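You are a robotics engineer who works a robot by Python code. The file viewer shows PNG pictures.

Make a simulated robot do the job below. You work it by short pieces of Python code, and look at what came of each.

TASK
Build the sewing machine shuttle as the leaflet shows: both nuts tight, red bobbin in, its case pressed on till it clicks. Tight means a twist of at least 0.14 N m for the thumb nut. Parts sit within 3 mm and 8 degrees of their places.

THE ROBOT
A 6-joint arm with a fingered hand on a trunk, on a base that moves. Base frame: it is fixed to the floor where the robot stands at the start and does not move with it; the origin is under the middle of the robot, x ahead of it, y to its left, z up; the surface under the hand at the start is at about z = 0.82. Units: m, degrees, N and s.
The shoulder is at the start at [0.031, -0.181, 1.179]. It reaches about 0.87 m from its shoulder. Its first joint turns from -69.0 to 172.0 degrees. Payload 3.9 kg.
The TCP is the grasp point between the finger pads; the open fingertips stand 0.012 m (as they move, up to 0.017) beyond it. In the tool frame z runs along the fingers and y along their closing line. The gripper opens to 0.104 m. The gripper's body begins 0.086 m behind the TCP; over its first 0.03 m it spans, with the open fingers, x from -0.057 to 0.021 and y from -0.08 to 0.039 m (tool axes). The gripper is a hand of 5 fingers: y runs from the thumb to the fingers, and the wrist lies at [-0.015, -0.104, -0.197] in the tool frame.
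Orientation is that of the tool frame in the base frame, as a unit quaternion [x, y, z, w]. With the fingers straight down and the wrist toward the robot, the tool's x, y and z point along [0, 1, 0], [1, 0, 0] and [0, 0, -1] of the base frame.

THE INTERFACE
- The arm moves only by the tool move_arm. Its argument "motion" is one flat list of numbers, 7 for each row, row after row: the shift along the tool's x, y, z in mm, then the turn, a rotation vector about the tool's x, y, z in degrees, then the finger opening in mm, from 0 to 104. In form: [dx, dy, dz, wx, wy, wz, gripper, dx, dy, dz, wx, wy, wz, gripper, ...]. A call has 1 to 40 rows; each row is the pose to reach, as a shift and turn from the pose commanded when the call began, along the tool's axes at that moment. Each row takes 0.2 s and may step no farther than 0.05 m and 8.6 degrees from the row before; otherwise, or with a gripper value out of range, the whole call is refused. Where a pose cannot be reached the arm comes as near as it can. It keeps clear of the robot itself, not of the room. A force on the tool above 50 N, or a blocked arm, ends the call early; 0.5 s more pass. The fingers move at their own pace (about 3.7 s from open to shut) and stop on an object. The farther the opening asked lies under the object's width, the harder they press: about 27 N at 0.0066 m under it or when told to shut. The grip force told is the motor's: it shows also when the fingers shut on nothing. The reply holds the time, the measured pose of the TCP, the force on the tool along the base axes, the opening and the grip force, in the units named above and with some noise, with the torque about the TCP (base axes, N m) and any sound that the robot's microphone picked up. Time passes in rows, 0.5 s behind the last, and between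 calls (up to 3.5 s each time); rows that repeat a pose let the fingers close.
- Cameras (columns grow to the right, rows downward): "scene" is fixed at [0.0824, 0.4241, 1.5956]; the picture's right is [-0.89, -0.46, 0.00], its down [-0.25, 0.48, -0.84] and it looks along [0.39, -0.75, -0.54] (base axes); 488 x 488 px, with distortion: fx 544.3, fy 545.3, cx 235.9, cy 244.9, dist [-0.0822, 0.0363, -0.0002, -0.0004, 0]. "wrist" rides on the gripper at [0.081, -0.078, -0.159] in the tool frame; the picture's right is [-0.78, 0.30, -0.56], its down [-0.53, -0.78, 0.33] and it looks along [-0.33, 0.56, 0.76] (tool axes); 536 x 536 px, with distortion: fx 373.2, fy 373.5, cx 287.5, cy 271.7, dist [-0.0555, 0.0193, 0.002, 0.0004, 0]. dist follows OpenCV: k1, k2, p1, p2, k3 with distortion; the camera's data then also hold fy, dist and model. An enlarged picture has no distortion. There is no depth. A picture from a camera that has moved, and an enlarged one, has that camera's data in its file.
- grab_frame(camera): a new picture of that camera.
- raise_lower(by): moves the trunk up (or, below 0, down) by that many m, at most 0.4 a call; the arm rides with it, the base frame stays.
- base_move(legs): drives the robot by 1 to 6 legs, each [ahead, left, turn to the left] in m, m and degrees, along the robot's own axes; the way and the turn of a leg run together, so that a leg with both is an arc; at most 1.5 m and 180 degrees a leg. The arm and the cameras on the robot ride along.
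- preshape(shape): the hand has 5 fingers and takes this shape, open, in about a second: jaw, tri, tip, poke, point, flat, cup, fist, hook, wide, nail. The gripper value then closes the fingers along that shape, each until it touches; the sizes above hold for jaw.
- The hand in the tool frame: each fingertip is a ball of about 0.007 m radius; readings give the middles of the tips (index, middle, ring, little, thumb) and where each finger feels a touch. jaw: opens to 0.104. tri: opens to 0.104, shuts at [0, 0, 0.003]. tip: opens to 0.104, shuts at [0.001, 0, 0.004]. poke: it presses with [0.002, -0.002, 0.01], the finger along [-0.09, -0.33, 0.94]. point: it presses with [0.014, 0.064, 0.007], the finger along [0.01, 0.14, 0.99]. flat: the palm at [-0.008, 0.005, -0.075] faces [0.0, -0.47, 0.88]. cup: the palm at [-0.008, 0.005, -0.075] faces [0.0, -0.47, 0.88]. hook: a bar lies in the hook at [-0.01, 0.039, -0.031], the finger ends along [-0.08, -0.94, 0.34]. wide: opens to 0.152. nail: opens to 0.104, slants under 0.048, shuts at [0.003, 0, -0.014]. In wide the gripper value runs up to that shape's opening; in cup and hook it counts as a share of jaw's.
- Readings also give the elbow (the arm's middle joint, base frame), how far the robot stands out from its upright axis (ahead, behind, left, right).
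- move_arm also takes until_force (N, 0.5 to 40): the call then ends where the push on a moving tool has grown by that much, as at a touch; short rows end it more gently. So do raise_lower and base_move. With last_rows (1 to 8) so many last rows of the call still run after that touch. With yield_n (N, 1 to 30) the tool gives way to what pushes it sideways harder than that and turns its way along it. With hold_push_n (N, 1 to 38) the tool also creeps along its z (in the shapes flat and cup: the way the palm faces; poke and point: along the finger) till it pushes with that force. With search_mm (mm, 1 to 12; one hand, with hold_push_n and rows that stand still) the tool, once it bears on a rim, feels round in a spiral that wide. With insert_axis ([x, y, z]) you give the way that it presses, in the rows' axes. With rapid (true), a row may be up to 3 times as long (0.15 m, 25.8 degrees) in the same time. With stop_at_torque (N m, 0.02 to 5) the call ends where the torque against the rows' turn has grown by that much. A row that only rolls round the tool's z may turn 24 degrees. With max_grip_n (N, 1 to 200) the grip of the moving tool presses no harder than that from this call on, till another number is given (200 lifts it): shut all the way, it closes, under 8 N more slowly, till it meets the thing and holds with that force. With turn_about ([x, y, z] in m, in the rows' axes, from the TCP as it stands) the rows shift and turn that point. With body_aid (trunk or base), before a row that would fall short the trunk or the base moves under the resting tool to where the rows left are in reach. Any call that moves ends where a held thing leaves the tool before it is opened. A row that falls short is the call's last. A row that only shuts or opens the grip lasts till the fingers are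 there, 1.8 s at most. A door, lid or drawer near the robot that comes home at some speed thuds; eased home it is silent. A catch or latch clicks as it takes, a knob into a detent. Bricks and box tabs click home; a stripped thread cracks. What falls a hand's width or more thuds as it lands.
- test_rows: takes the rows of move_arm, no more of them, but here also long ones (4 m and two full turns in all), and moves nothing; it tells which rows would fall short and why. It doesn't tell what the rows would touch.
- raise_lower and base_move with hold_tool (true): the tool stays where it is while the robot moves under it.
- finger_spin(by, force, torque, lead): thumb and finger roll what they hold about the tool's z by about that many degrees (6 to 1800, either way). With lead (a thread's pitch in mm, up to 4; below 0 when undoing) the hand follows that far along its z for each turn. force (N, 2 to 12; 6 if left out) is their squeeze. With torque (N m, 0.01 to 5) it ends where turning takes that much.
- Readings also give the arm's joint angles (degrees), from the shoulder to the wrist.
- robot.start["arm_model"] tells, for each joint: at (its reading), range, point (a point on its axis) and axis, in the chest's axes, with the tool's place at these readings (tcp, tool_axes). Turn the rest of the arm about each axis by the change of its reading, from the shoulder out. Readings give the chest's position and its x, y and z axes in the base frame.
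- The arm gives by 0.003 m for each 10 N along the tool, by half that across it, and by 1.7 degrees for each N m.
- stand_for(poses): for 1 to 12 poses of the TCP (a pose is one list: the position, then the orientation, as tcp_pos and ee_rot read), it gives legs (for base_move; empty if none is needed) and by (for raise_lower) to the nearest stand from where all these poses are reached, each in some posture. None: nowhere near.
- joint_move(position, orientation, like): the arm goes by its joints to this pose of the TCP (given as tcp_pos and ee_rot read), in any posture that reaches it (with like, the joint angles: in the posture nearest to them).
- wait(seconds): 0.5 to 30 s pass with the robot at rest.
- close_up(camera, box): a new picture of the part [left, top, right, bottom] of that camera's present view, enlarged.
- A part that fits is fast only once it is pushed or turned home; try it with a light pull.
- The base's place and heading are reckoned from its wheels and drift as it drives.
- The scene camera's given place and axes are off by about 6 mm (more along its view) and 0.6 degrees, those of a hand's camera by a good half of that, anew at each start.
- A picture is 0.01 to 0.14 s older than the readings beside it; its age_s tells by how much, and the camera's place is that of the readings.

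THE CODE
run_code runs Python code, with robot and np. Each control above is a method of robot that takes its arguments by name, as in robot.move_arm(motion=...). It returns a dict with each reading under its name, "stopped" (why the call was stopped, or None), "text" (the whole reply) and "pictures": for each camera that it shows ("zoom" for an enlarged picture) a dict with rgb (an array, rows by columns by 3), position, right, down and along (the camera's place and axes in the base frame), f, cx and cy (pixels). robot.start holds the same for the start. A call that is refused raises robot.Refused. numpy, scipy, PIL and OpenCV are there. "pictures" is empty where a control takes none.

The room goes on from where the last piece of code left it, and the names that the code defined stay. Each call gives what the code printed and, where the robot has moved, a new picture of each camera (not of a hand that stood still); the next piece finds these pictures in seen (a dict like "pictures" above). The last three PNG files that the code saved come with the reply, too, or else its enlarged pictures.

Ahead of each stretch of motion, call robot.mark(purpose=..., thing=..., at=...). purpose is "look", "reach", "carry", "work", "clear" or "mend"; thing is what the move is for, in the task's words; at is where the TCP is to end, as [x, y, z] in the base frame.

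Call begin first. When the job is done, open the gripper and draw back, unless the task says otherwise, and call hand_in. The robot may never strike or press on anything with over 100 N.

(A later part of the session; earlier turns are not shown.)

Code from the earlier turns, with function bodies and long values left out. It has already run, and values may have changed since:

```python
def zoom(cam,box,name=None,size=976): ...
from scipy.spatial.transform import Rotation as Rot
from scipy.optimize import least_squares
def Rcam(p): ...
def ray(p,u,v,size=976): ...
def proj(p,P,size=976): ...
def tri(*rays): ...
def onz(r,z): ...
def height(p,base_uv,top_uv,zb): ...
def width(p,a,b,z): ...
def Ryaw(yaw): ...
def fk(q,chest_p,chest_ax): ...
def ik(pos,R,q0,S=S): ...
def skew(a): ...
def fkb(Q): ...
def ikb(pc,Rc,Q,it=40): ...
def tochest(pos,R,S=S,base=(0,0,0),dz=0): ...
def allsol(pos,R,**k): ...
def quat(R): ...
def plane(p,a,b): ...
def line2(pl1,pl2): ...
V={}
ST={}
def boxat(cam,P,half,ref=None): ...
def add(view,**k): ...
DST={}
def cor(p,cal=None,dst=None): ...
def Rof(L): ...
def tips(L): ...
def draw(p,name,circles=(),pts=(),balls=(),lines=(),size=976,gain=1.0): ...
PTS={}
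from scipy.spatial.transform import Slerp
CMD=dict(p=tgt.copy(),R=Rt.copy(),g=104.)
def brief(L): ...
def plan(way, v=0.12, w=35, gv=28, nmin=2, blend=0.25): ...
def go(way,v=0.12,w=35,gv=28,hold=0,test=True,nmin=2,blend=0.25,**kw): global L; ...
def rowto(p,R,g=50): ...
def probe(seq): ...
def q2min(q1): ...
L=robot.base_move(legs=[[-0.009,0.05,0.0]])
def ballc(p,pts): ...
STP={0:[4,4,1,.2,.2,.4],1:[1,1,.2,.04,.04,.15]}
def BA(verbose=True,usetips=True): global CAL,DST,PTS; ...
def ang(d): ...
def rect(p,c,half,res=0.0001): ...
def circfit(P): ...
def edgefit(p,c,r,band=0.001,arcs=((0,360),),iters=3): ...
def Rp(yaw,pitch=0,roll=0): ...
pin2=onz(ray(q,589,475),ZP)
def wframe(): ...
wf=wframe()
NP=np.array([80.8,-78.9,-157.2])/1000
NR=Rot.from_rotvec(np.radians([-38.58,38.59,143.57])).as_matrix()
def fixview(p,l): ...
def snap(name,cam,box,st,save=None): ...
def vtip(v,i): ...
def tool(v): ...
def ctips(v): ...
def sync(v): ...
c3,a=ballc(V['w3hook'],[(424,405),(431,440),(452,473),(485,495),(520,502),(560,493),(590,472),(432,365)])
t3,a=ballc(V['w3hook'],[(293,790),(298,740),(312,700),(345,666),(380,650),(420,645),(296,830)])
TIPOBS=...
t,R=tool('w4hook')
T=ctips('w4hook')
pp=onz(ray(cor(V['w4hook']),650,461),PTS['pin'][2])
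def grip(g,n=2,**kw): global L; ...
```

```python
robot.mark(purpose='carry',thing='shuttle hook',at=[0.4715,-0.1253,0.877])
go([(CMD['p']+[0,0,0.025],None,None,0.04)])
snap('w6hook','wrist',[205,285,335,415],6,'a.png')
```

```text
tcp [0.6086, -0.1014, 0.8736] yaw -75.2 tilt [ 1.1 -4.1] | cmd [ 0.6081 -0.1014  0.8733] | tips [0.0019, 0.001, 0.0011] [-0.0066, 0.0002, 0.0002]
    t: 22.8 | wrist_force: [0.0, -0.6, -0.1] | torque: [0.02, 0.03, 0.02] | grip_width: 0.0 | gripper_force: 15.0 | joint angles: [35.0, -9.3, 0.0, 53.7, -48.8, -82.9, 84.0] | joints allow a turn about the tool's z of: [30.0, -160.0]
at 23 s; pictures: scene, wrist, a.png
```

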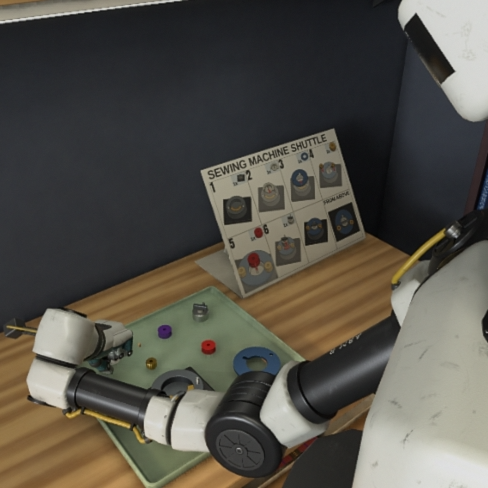

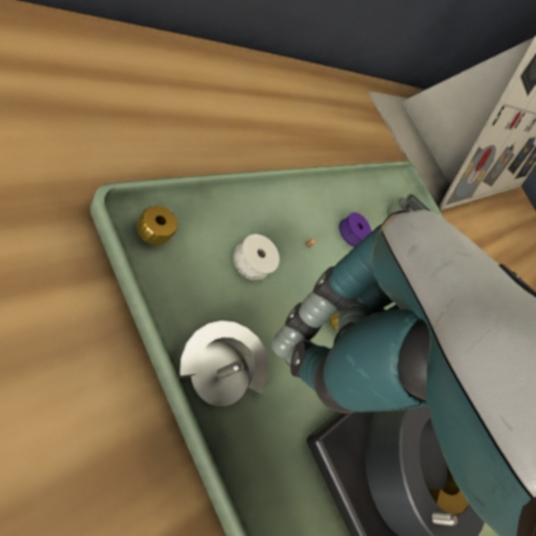

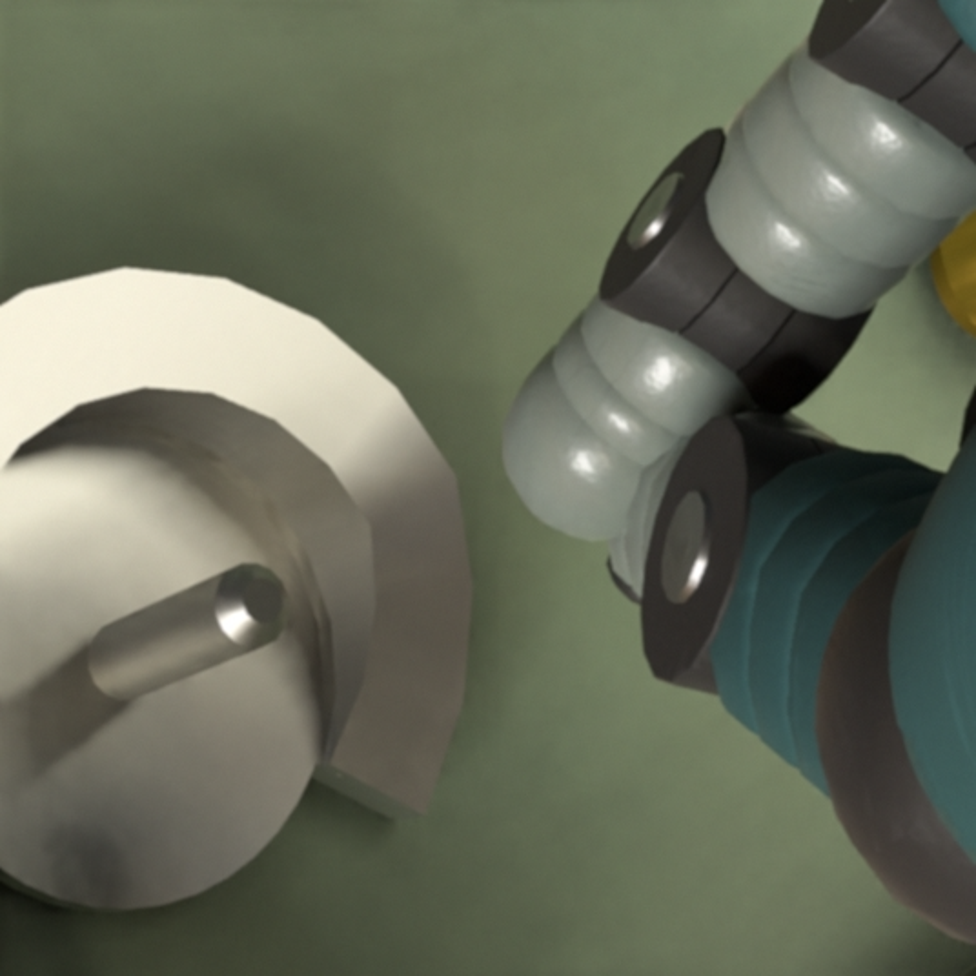

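```python
snap('w6hook2','wrist',[170,308,280,418],6,'a.png')
snap('w6far','wrist',[130,130,380,380],6,'b.png')
snap('w6race','wrist',[400,446,490,536],6,'c.png')
```

```text
at 23 s; pictures: a.png, b.png, c.png
```

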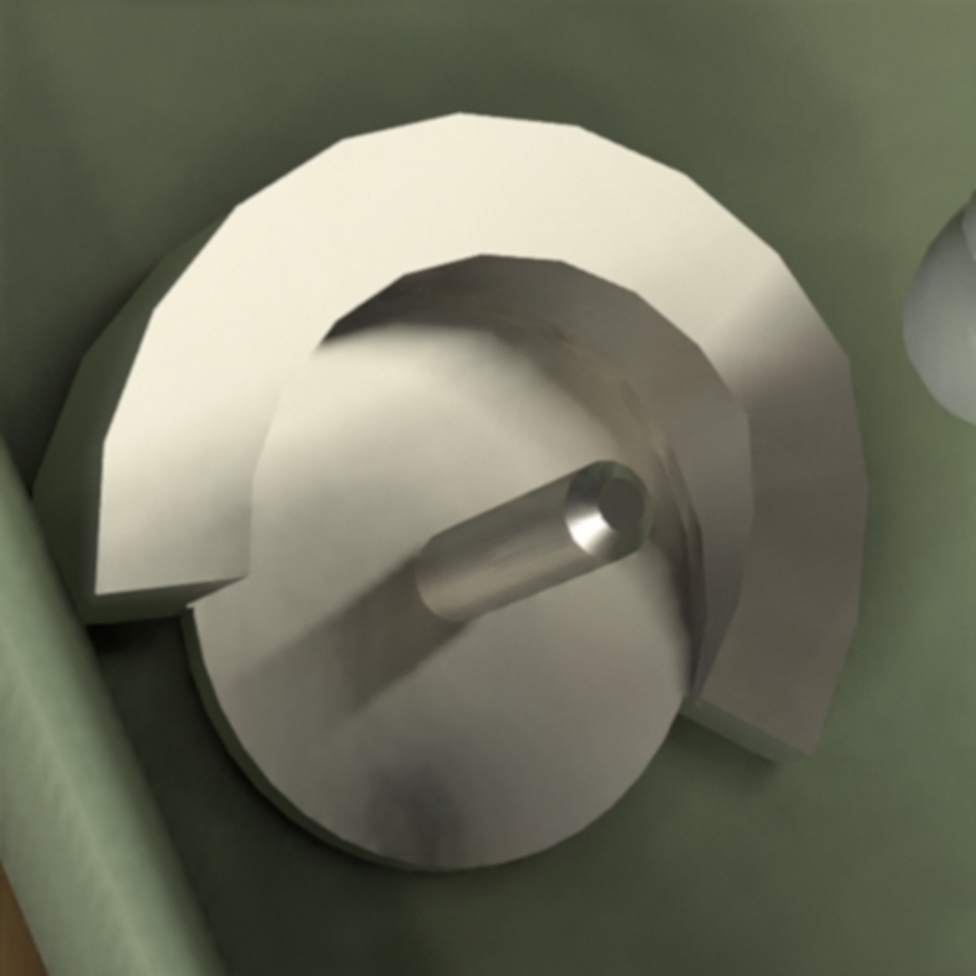

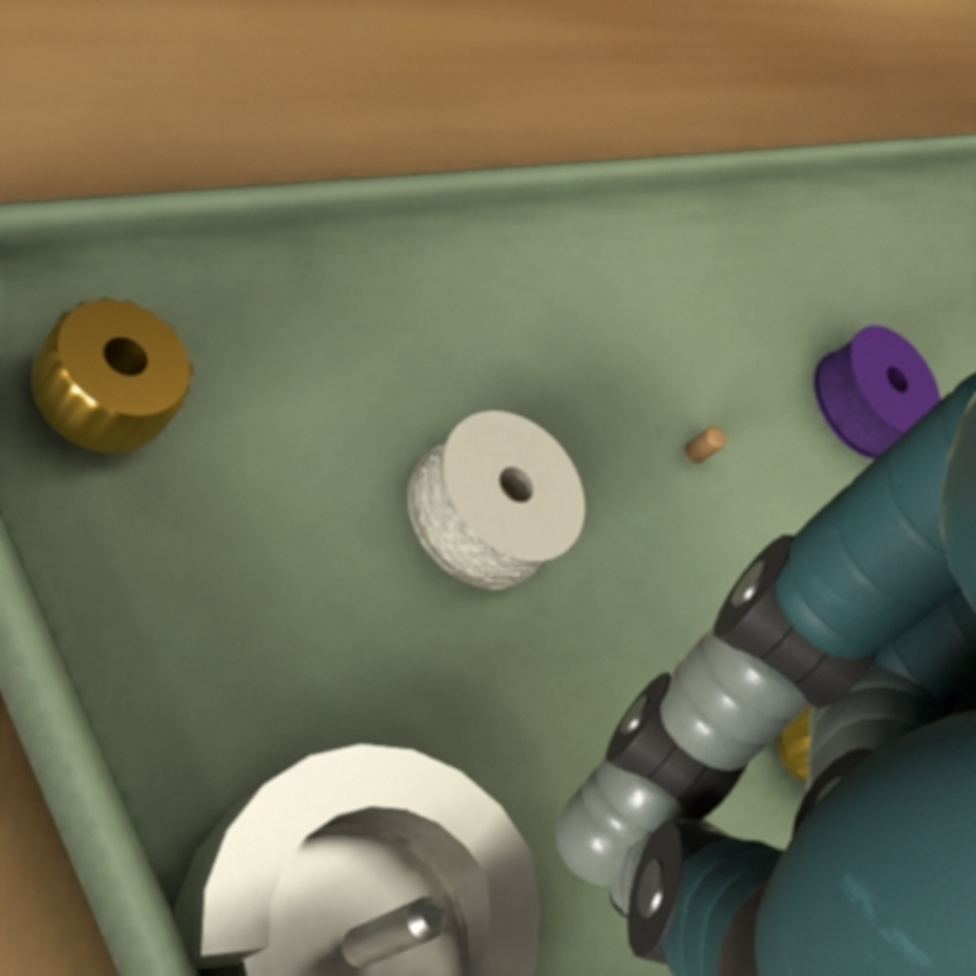

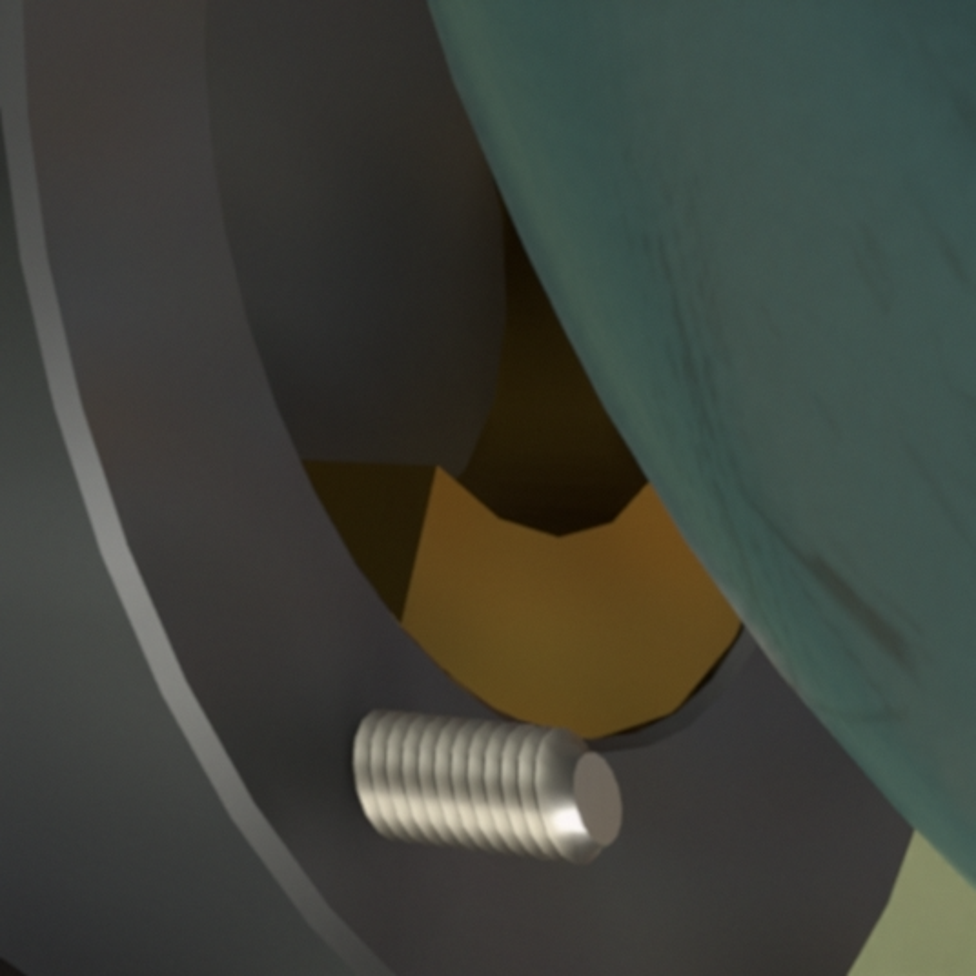

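```python
add('w6far',nutA=(125,356),white=(516,484),peg=(716,437),purple=(897,379))
add('w6race',st1=(597,799),d1i=(437,465))
BA(['pin','st1','st2','d1i'])
def hv(k,outer=True,z=-0.012):
    a=np.radians(106-k*212/12);r=0.0280 if outer else 0.0185
    return np.array([r*np.cos(a),r*np.sin(a),z])
def posefit(obs,P0,yaw0,zfix=None,level=False):
    # obs: list of (view, model point, uv)
    cv={v:cor(V[v]) for v in {o[0] for o in obs}}
    def RR(x): return Rot.from_rotvec(np.radians([x[3],x[4],0])).as_matrix()@Rot.from_euler('z',x[5],degrees=True).as_matrix()
    def f(x):
        R=RR(x);r=[proj(cv[v],x[:3]/1000+R@m)[0]-uv for v,m,uv in obs]
        if zfix is not None: r.append([(x[2]-zfix*1000)*100])
        if level: r.append(x[3:5]*100)
        return np.concatenate(r)
    s=least_squares(f,np.r_[np.array(P0)*1000,0,0,yaw0])
    print('pos',(s.x[:3]/1000).round(4),'tilt(rx,ry)',s.x[3:5].round(1),'yaw %.1f'%s.x[5],'rms %.2f'%s.fun.std())
    return s.x[:3]/1000,RR(s.x),s.x[5]
ob=[('w6hook2',hv(k),uv) for k,uv in enumerate([(96,595),(104,441),(154,309),(237,206),(342,140),(459,112),(577,126),(686,175),(778,254)])]
ob+=[('w6hook2',hv(k,False),uv) for k,uv in [(0,(248,576)),(4,(405,275)),(5,(483,254)),(6,(562,261)),(7,(637,292)),(8,(699,344))]]
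ob+=[('w6hook2',np.zeros(3),(622,504))]
posefit(ob,pin2,-60)
pin3,_,hy=posefit(ob,pin2,-60,zfix=PTS['pin'][2],level=True)
```

```text
scene [ 5.13  1.32 11.82 -0.23  0.37  0.15] [3.74 3.51 5.09 0.2  0.23 0.23]
wrist [-2.63 -5.04 -2.41 -0.35 -0.02 -0.07] [0.65 0.76 1.3  0.19 0.18 0.21]
{1: [-0.26, 0.34, 0.28, -0.03, 0.01, 0.02], 2: [0.27, -0.15, -0.96, -0.01, -0.07, -0.01], 3: [0.37, -0.75, 0.53, -0.02, -0.0, 0.01], 4: [-0.26, 0.62, -0.13, 0.01, 0.02, 0.01], 6: [-0.24, 0.19, 0.2, 0.04, 0.03, -0.03]}
d1i [ 0.4732 -0.1066  0.8699] [0.9 0.9 1.1]
pin [ 0.5858 -0.12    0.8524] [0.6 0.8 1.2]
st1 [ 0.4748 -0.0886  0.884 ] [0.9 0.9 1.1]
st2 [ 0.4458 -0.1511  0.8841] [1.  1.1 1.2]
rms 0.47 [] tips [[-7.0, -1.0], [3.0, 1.0], [1.0, 5.0], [2.0, 1.0], [-1.0, -7.0]]
pos [ 0.6181 -0.0846  0.8531] tilt(rx,ry) [-0.1  0.3] yaw -59.5 rms 1.01
pos [ 0.6179 -0.0849  0.8524] tilt(rx,ry) [-0.  0.] yaw -59.5 rms 1.26
at 23 s; pictures: none, as the robot has not moved
```

```python
sync('w6hook2')
Rg=Rp(-46,-6)
Pg=pin3-[0,0,0.0066]-Rg@np.array([0.0002,0.0,0.0035])
robot.mark(purpose='mend',thing='shuttle hook',at=Pg.tolist())
if go([(Pg+[0,0,0.018],Rg,14,0.05),(Pg,Rg,14,0.02)]):
    snap('w7hook','wrist',[205,278,335,408],7)
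    snap('w7far','wrist',[170,110,440,380],7);draw(V['w7far'],'b.png',pts=[PTS[k] for k in ('nutA','white','peg')])
    T=ctips('w7hook');draw(V['w7hook'],'a.png',balls=[(T[0],.0064),(T[4],.0078)],pts=[pin3,pin3-[0,0,.022]])
    print((T[0]-pin3)@Ryaw(-46)*1000,(T[4]-pin3)@Ryaw(-46)*1000)
```

```text
tcp [0.6181, -0.0849, 0.8484] yaw -45.9 tilt [ 4.3 -4.4] | cmd [ 0.6175 -0.0848  0.8493] | tips [0.0004, 0.0141, 0.0034] [-0.0002, -0.0152, 0.0032]
    t: 25.3 | wrist_force: [0.0, 0.7, 0.7] | torque: [-0.02, 0.02, 0.02] | grip_width: 0.015 | gripper_force: 0.0 | touch: [[0.0039, 0.0187, 0.0099], -, -, -, -] | joint angles: [25.7, -8.7, 0.0, 64.2, -43.6, -63.5, 58.4] | joints allow a turn about the tool's z of: [60.0, -130.0]
[ 0.475  14.4506  5.3609] [ -0.2266 -14.7      8.3001]
at 25 s; pictures: scene, wrist, b.png, a.png
```

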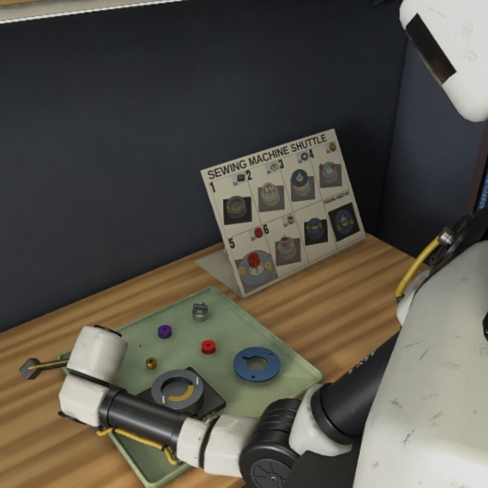

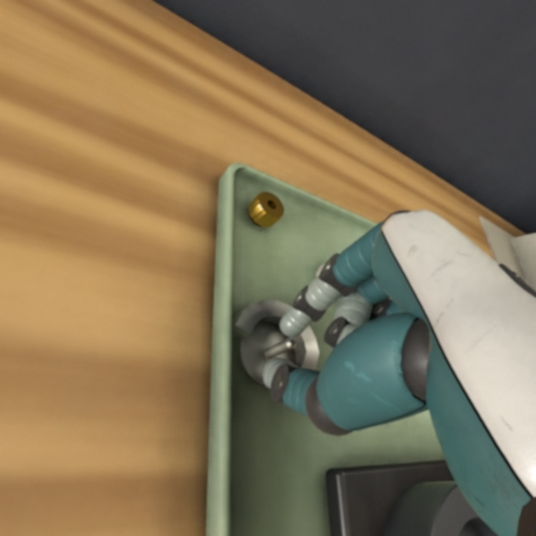

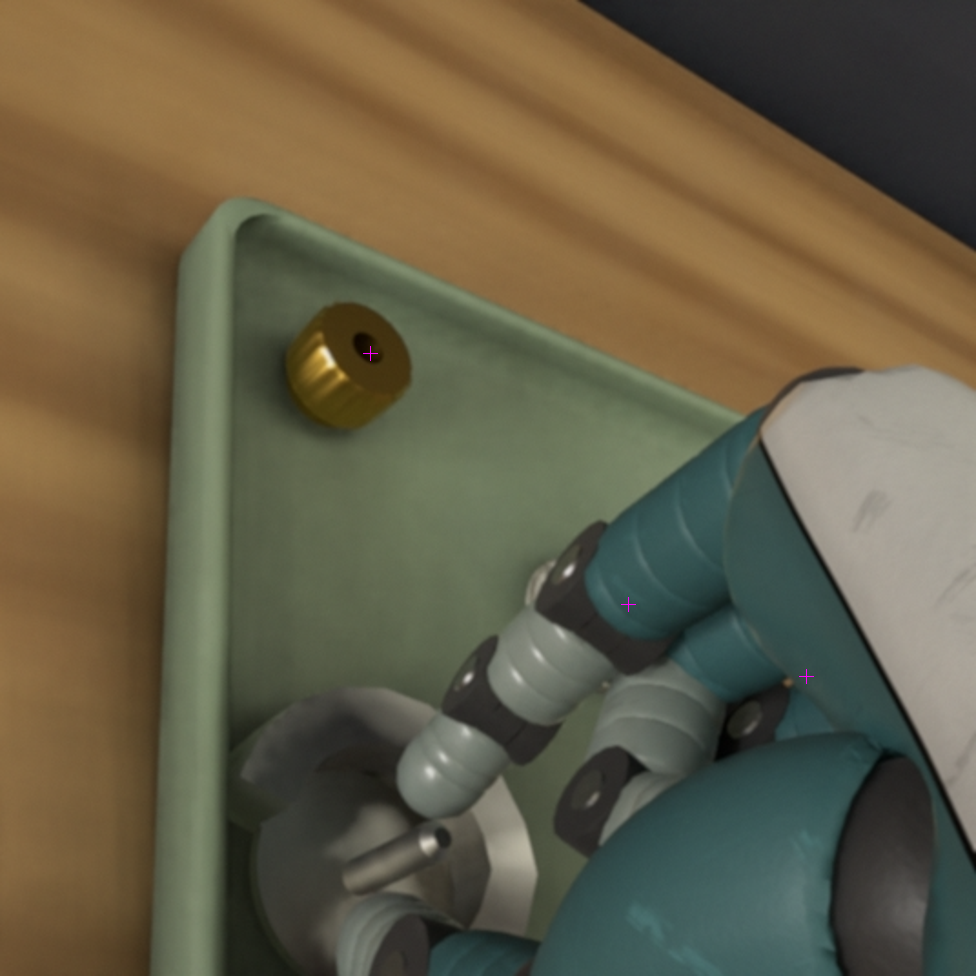

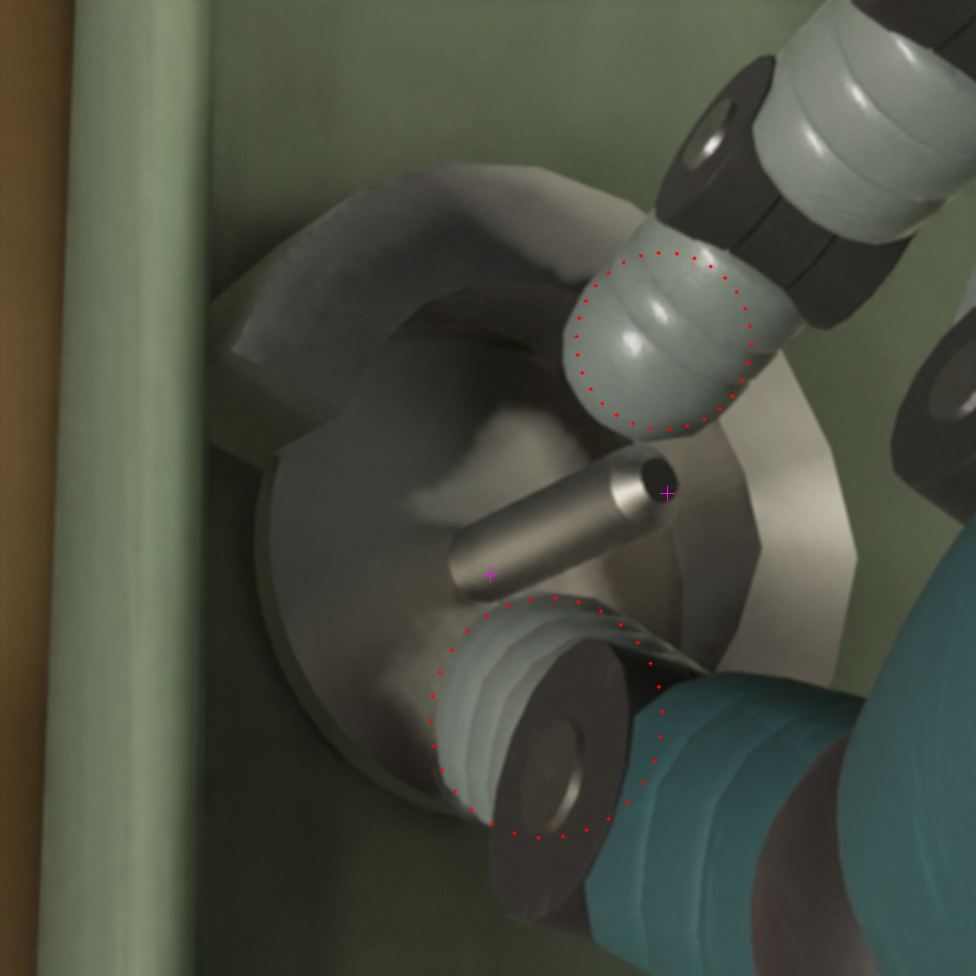

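```python
add('w7far',nutA=(368,348));add('w7hook',pin3=(659,480),k1o=(231,349));add('w6hook2',pin3=(622,504),k1o=(96,595))
BA(['pin','pin3','st1','st2'])
t,R=tool('w7hook');T=ctips('w7hook')
for z in (PTS['pin'][2],PTS['pin3'][2]):
    pp=onz(ray(cor(V['w7hook']),659,480),z);print(pp,(pp-[0,0,.007]-t)@R*1000,(T[0]-pp)@Ryaw(-46)*1000,(T[4]-pp)@Ryaw(-46)*1000)
```

```text
scene [ 5.32  1.32 10.89 -0.23  0.37  0.21] [3.73 3.5  4.89 0.2  0.23 0.22]
wrist [-2.55 -5.05 -2.81 -0.33 -0.04 -0.03] [0.64 0.76 1.25 0.19 0.17 0.21]
{1: [-0.03, 0.49, 0.33, -0.03, -0.01, 0.01], 2: [0.34, -0.06, -1.0, -0.01, -0.08, -0.01], 3: [0.49, -0.69, 0.51, -0.02, -0.02, 0.01], 4: [-0.16, 0.65, -0.14, 0.02, 0.01, 0.01], 6: [-0.07, 0.27, 0.18, 0.04, 0.03, -0.04], 7: [-0.54, -0.29, 0.01, -0.0, 0.04, 0.01]}
pin [ 0.586  -0.1197  0.8527] [0.5 0.8 1.1]
pin3 [ 0.6182 -0.0845  0.853 ] [0.5 0.9 1.3]
st1 [ 0.475  -0.0883  0.8841] [0.8 0.9 1. ]
st2 [ 0.446  -0.1508  0.8842] [0.9 1.  1.2]
rms 0.46 [] tips [[-7.0, -1.0], [3.0, 1.0], [2.0, 3.0], [2.0, 1.0], [-1.0, -8.0]]
[ 0.6182 -0.0848  0.8527] [ 0.9946 -0.0468  3.2982] [-0.5418 14.079   5.5912] [ -1.2513 -15.0729   8.5159]
[ 0.6182 -0.0845  0.853 ] [ 1.1875 -0.2229  2.9463] [-0.7345 14.2923  5.9219] [ -1.444  -14.8596   8.8466]
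at 25 s; pictures: none, as the robot has not moved
```

```python
sync('w7hook')
L=robot.move_arm(motion=[0.7,0,0,0,0,0,14]+[0.7,0,0,0,0,0,0]*4,max_grip_n=5)
CMD['p']=CMD['p']+CMD['R']@[0.0007,0,0];CMD['g']=0;brief(L)
snap('w8hook','wrist',[205,278,335,408],8,'a.png')
```

```text
tcp [0.618, -0.0847, 0.8492] yaw -45.9 tilt [ 4.3 -4.4] | cmd [ 0.6178 -0.0847  0.849 ] | tips [0.0, 0.0071, 0.0047] [0.0003, -0.0089, 0.0025]
    t: 27.1 | wrist_force: [-0.2, -0.6, 1.5] | mean force: [0.03, -0.54, 0.27] | torque: [0.01, -0.02, 0.02] | grip_width: 0.0002 | gripper_force: 5.0 | touch: [[0.0005, 0.0018, 0.0045], -, -, -, [0.0004, -0.0041, 0.0038]] | joint angles: [25.7, -8.8, 0.0, 64.1, -43.7, -63.6, 58.5] | joints allow a turn about the tool's z of: [60.0, -130.0]
at 27 s; pictures: scene, wrist, a.png
```

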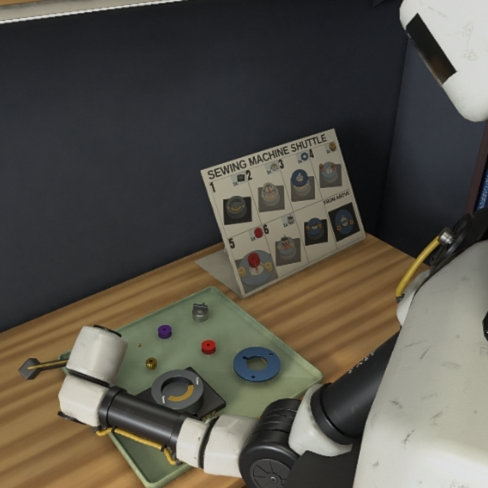

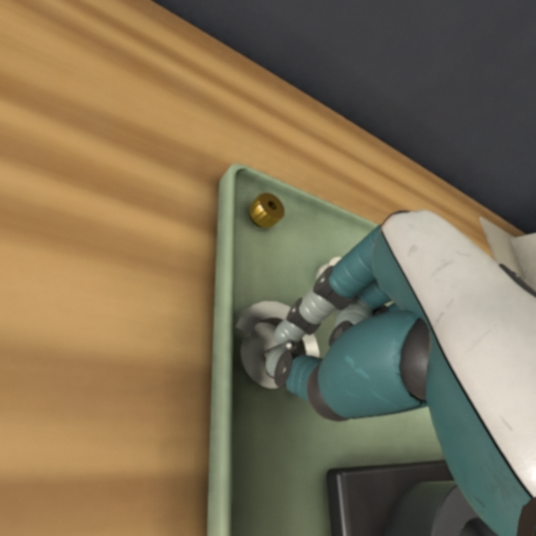

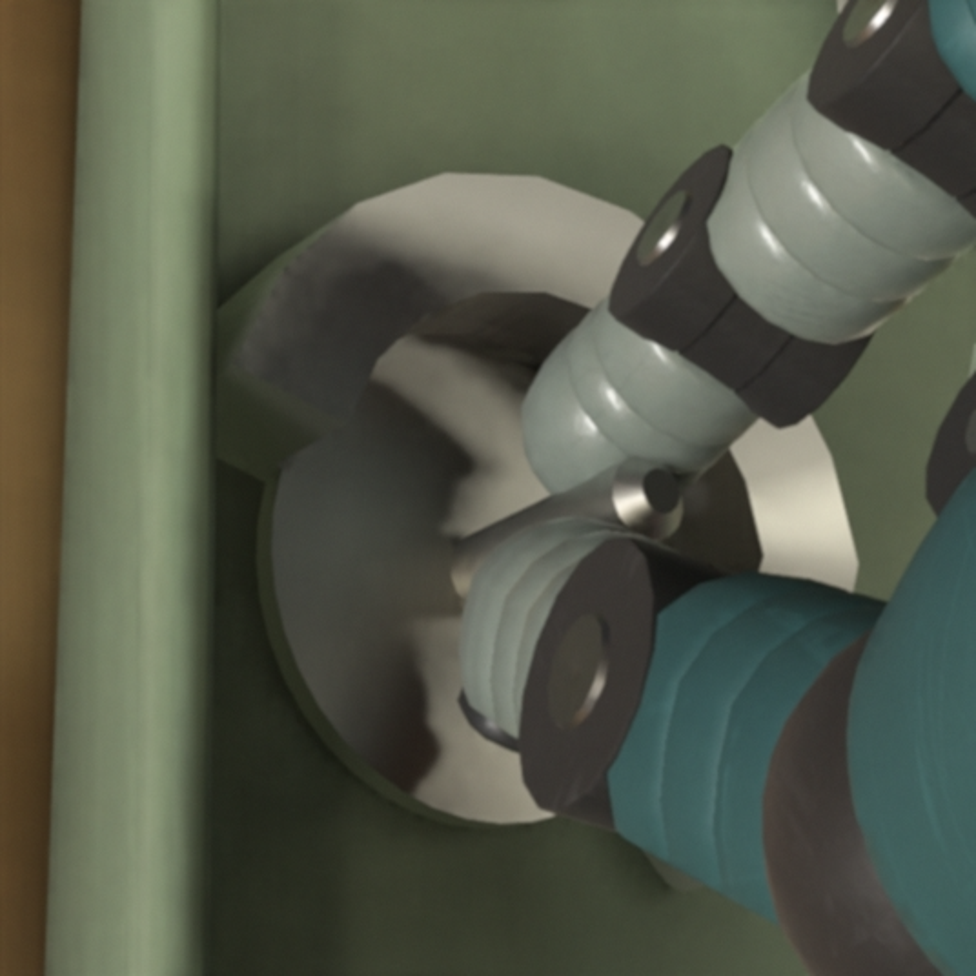

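```python
robot.mark(purpose='carry',thing='shuttle hook',at=[0.472,-0.125,0.877])
go([(CMD['p']+[0,0,0.018],None,None,0.04)],test=False)
snap('w9hook','wrist',[205,278,335,408],9,'a.png')
```

```text
tcp [0.6188, -0.0837, 0.8674] yaw -45.9 tilt [ 4.3 -4.4] | cmd [ 0.6178 -0.0847  0.867 ] | tips [0.0, 0.0071, 0.0047] [0.0003, -0.0089, 0.0025]
    t: 28.3 | wrist_force: [1.2, -0.4, 0.0] | torque: [0.03, -0.06, -0.04] | grip_width: 0.0002 | gripper_force: 5.3 | touch: [[0.0005, 0.0017, 0.0045], -, -, -, [-0.0003, -0.0035, 0.0036]] | joint angles: [26.0, -9.2, 0.0, 67.3, -43.0, -66.1, 56.0] | joints allow a turn about the tool's z of: [60.0, -140.0]
at 28 s; pictures: scene, wrist, a.png
```

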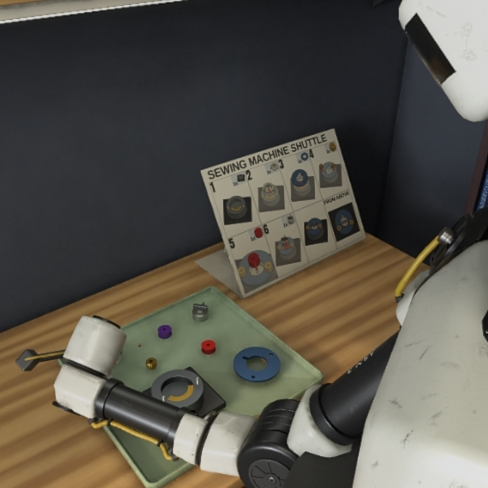

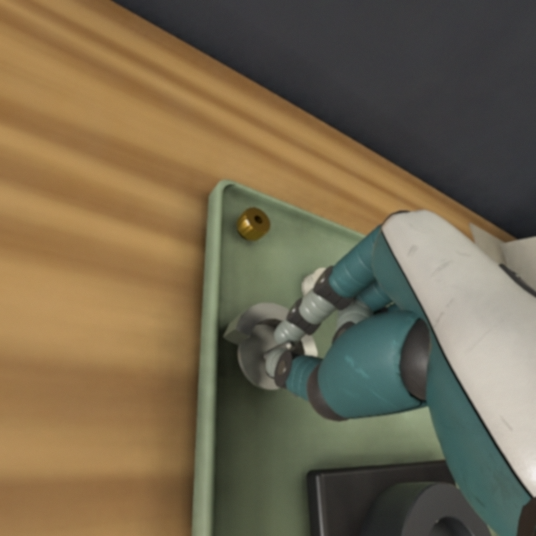

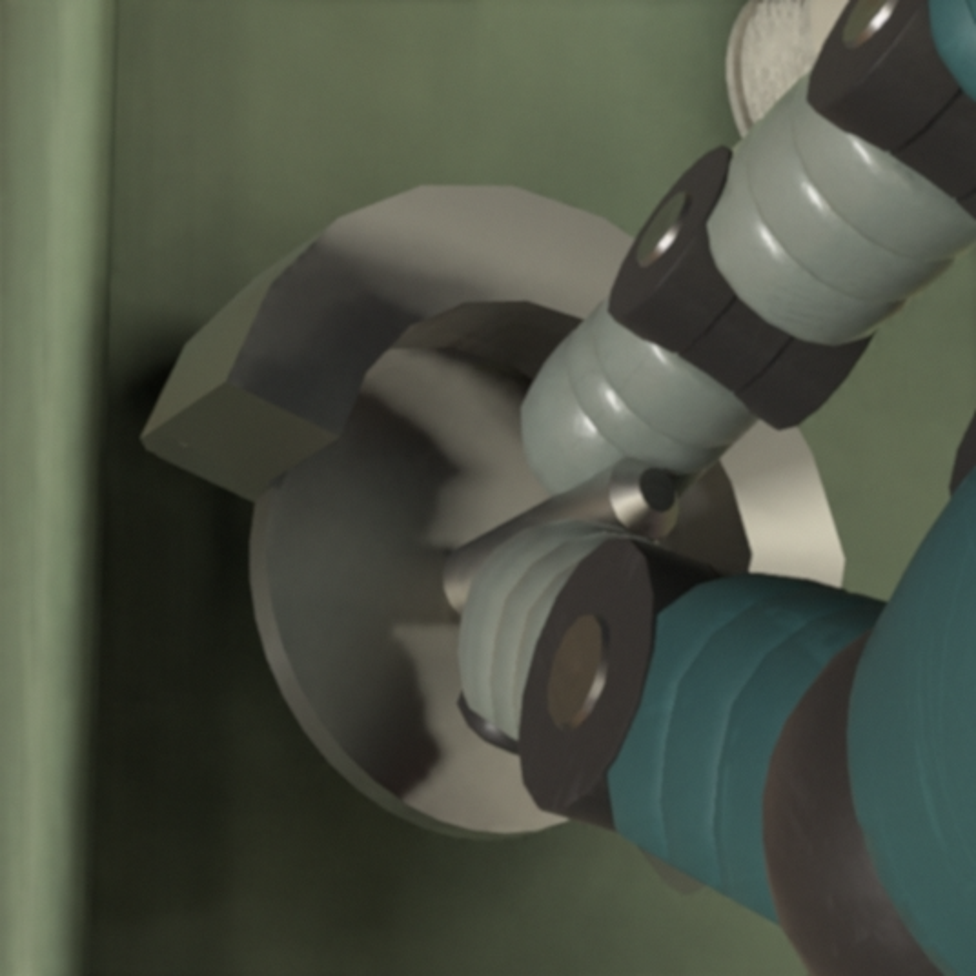

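```python
def hookobs(v,pts):
    M={'p':np.zeros(3),'b0':hv(0,z=-0.0242)}
    for k in range(9): M['o%d'%k]=hv(k);M['i%d'%k]=hv(k,False)
    return [(v,M[k],np.array(uv,float)) for k,uv in pts.items()]
hp,hR,hy=posefit(hookobs('w9hook',dict(o0=(228,380),b0=(140,438),i0=(339,436),o1=(269,290),o2=(336,220),o3=(421,184),o4=(515,186),p=(658,490),i3=(463,302),i4=(527,301))),pin3+[0,0,.018],-60)
def racec():
    m=(PTS['st1']+PTS['st2'])/2;d=ang(PTS['st1']-PTS['st2'])-90
    h=np.linalg.norm((PTS['st1']-PTS['st2'])[:2])/2*np.tan(np.radians(20))
    return m+[h*np.cos(np.radians(d)),h*np.sin(np.radians(d)),-0.0134],d
RC,RDIR=racec();print(RC,RDIR)
def Rz(a): return Rot.from_euler('z',a,degrees=True).as_matrix()
def target(v,op,oR,dp,dR):
    t,R=tool(v);D=dR@oR.T
    return dp+D@(t-op),D@R
sync('w9hook')
Pt,Rt=target('w9hook',hp,hR,RC+[0,0,0.0242+0.006],Rz(RDIR))
print(Pt,np.degrees(Rt[:2,2]),ang(Rt[:,1]))
robot.mark(purpose='carry',thing='shuttle hook',at=(Pt-[0,0,0.02]).tolist())
Rm=Slerp([0,1],Rot.from_matrix(np.array([CMD['R'],Rt])))(0.4).as_matrix()
P1=CMD['p']*0.75+Pt*0.25;P1[2]=Pt[2]+0.012
if go([(P1,Rm,None),(Pt+[0,0,0.012],Rt,None),(Pt,Rt,None,0.03)],v=0.09):
    snap('w10hook','wrist',[205,278,335,408],10,'a.png')
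    snap('w10race','wrist',[160,250,380,470],10);draw(V['w10race'],'b.png',pts=[PTS['st1'],PTS['st2']],circles=[(RC,.0285),(RC,.0447)])
    snap('s10','scene',[135,345,220,430],10,'c.png')
```

```text
pos [ 0.6189 -0.0835  0.8696] tilt(rx,ry) [1.8 1.7] yaw -56.9 rms 1.95
[ 0.4718 -0.1248  0.8707] -24.884499840084544
[ 0.4715 -0.125   0.8986] [ 8.2961 -2.1111] -13.796630400954546
tcp [0.4698, -0.1256, 0.8982] yaw -13.7 tilt [ 8.5 -2. ] | cmd [ 0.4715 -0.125   0.8986] | tips [0.0, 0.0071, 0.0047] [0.0003, -0.0089, 0.0025]
    t: 31.4 | wrist_force: [0.4, 0.1, -0.1] | torque: [-0.01, -0.04, -0.02] | grip_width: 0.0002 | gripper_force: 5.2 | touch: [[0.0009, 0.0022, 0.0041], -, -, -, [0.0001, -0.0038, 0.0037]] | joint angles: [-4.6, 4.7, 0.0, 116.8, -7.3, -67.7, 16.2] | joints allow a turn about the tool's z of: [0.0, -120.0]
at 31 s; pictures: scene, wrist, a.png, b.png, c.png
```

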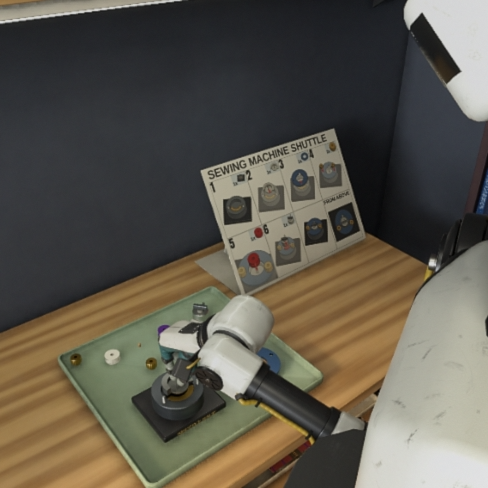

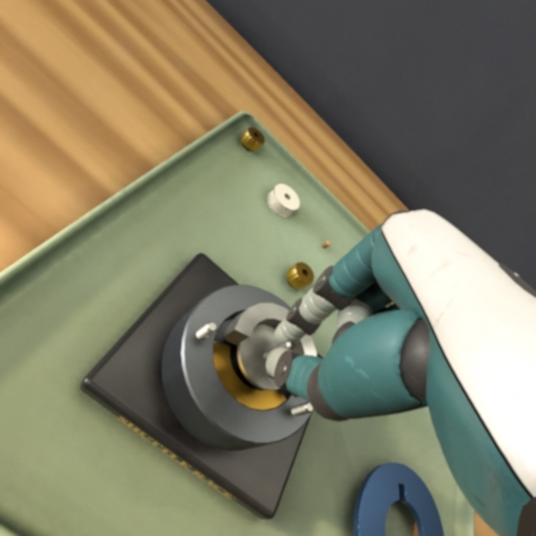

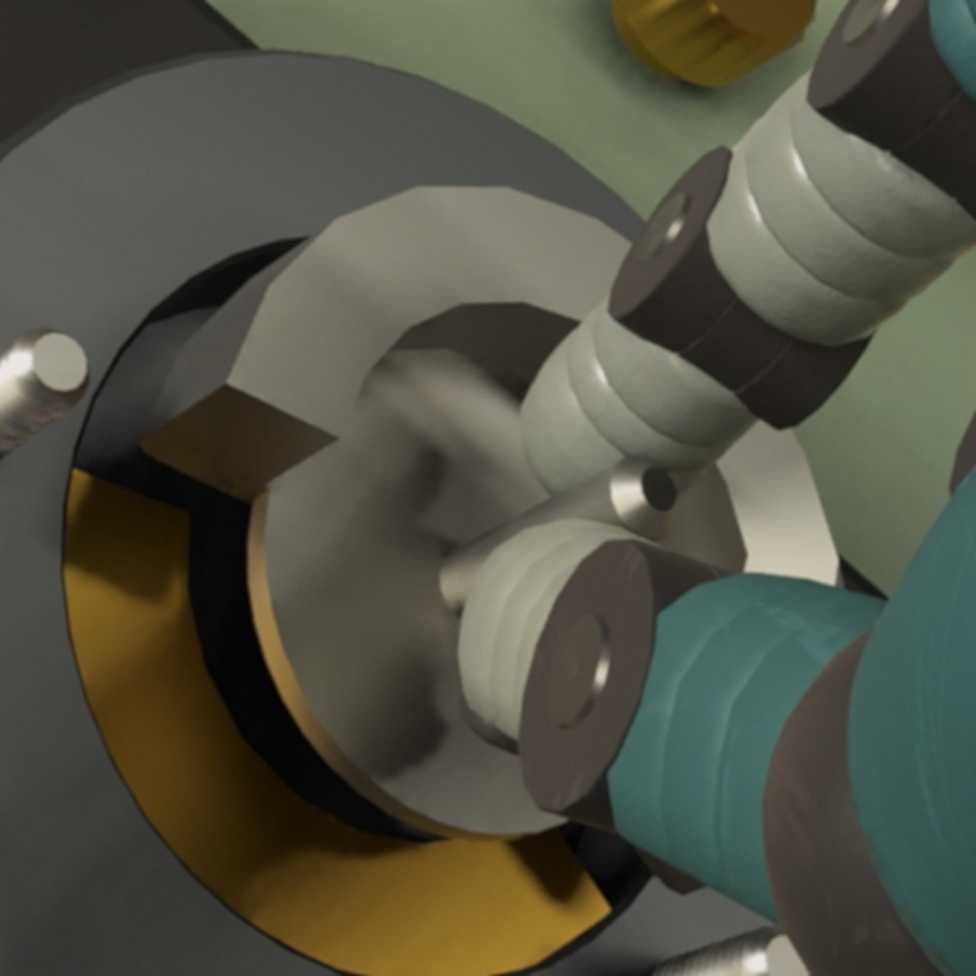

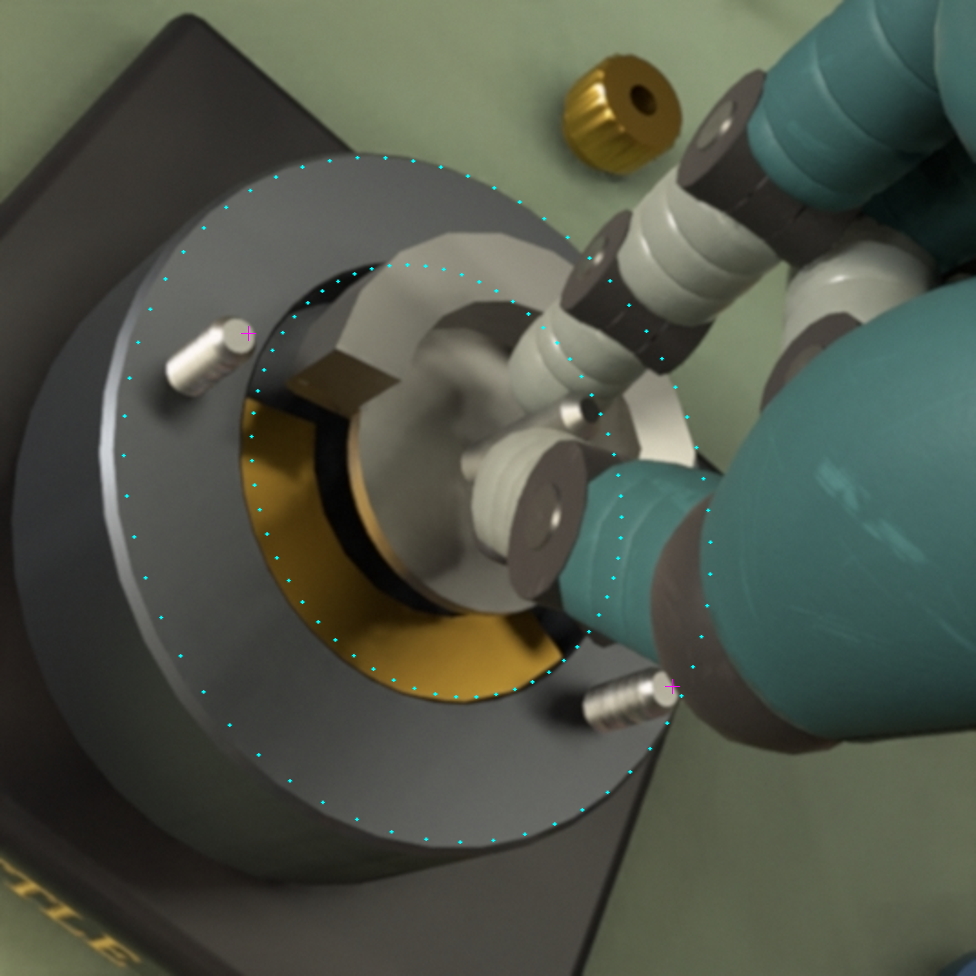

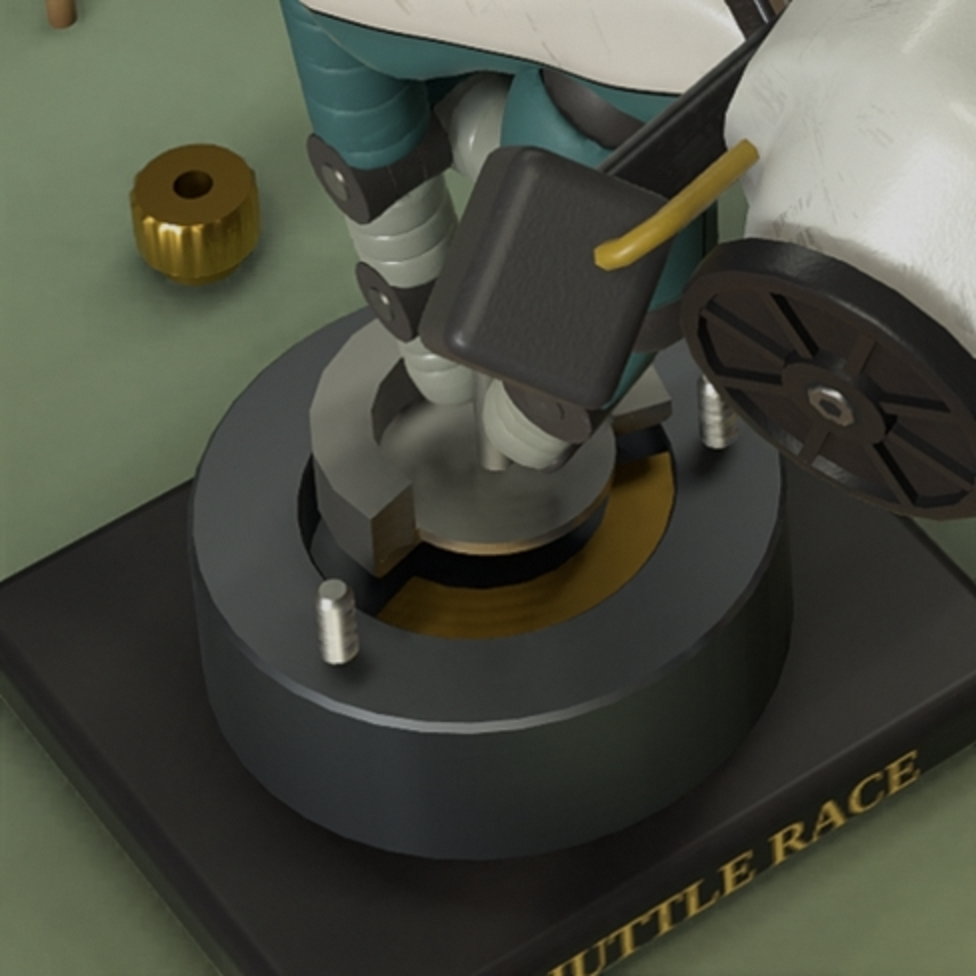

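```python
add('w10race',st1=(238,335),st2=(665,689),nutB=(643,100))
add('w10hook',st1=(61,362),d1o=(74,467),d1i=(190,513),d2o=(613,910))
add('w10hook',m0=(226,383),mi=(339,438),mb=(139,445));add('s10',m0=(372,517),mi=(411,483),mb=(379,576))
BA(['st1','st2','m0','mi','mb','nutB'])
RC,RDIR=racec();print(RC,RDIR)
ob=hookobs('w10hook',dict(o0=(226,383),b0=(139,445),i0=(339,438),o2=(334,220),o3=(418,186),o4=(511,187),p=(658,490),i3=(460,303),i4=(524,302)))
ob+=hookobs('s10',dict(o0=(372,517),i0=(411,483),b0=(379,576)))
hp,hR,hy=posefit(ob,RC+[0,0,.03],-25)
hb=hp+hR@[0,0,-0.0242];print('bottom centre - race',(hb-RC)*1000, tool('w10hook')[0])
print(edgefit(V['w1race'],RC,0.0285,0.001),edgefit(V['zs1'],RC,0.0447,0.001),edgefit(V['w10hook'],RC,0.029,0.001,arcs=((40,220),)))
vs=[hp+hR@hv(k) for k in range(9)]+[hp+hR@hv(k,z=-.0242) for k in (0,1,11,12)]
draw(V['s10'],'a.png',pts=vs,gain=1.4);draw(V['w10hook'],'b.png',pts=vs,gain=1.3)
snap('w10ring','wrist',[350,446,440,536],10,'c.png')
```

```text
scene [ 5.35  2.76  9.52 -0.18  0.42  0.38] [3.42 3.05 4.22 0.17 0.21 0.19]
wrist [-2.44 -5.32 -2.75 -0.41 -0.04  0.13] [0.56 0.74 1.22 0.19 0.15 0.17]
{1: [-0.47, 0.8, 0.52, -0.04, -0.04, -0.01], 2: [0.3, 0.07, -1.04, -0.01, -0.06, -0.02], 3: [0.45, -0.54, 0.46, -0.02, -0.02, -0.0], 4: [-0.15, 0.74, -0.15, 0.02, 0.01, 0.01], 6: [-0.09, 0.37, 0.21, 0.04, 0.02, -0.05], 7: [-0.48, -0.24, 0.0, -0.0, 0.04, 0.01], 10: [0.18, -0.6, -0.1, 0.01, 0.03, -0.01]}
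m0 [ 0.4726 -0.0963  0.8918] [0.9 1.  1.5]
mb [ 0.473  -0.0969  0.8784] [0.8 0.9 1.3]
mi [ 0.4731 -0.1073  0.8881] [1.  1.2 1.8]
nutB [ 0.5674 -0.1805  0.843 ] [0.6 0.9 1.2]
st1 [ 0.4747 -0.0879  0.8837] [0.6 0.7 0.8]
st2 [ 0.4455 -0.1504  0.8837] [0.7 0.8 0.9]
rms 0.5 [('zs1', 'd1o', [-3.1, -0.0])] tips [[-8.0, -1.0], [2.0, 1.0], [5.0, 4.0], [2.0, 1.0], [-0.0, -8.0]]
[ 0.4715 -0.1245  0.8703] -25.028401699910233
pos [ 0.4698 -0.1253  0.901 ] tilt(rx,ry) [0.7 0.8] yaw -24.7 rms 1.69
bottom centre - race [-2.0602 -0.5522  6.5328] [ 0.4698 -0.126   0.8977]
(array([ 0.4718, -0.1242,  0.8703]), np.float64(0.02874), 0.102, 120) (array([ 0.4717, -0.1247,  0.8703]), np.float64(0.04501), 0.052, 118) (array([ 0.4716, -0.1241,  0.8703]), np.float64(0.02872), 0.093, 54)
at 31 s; pictures: a.png, b.png, c.png
```

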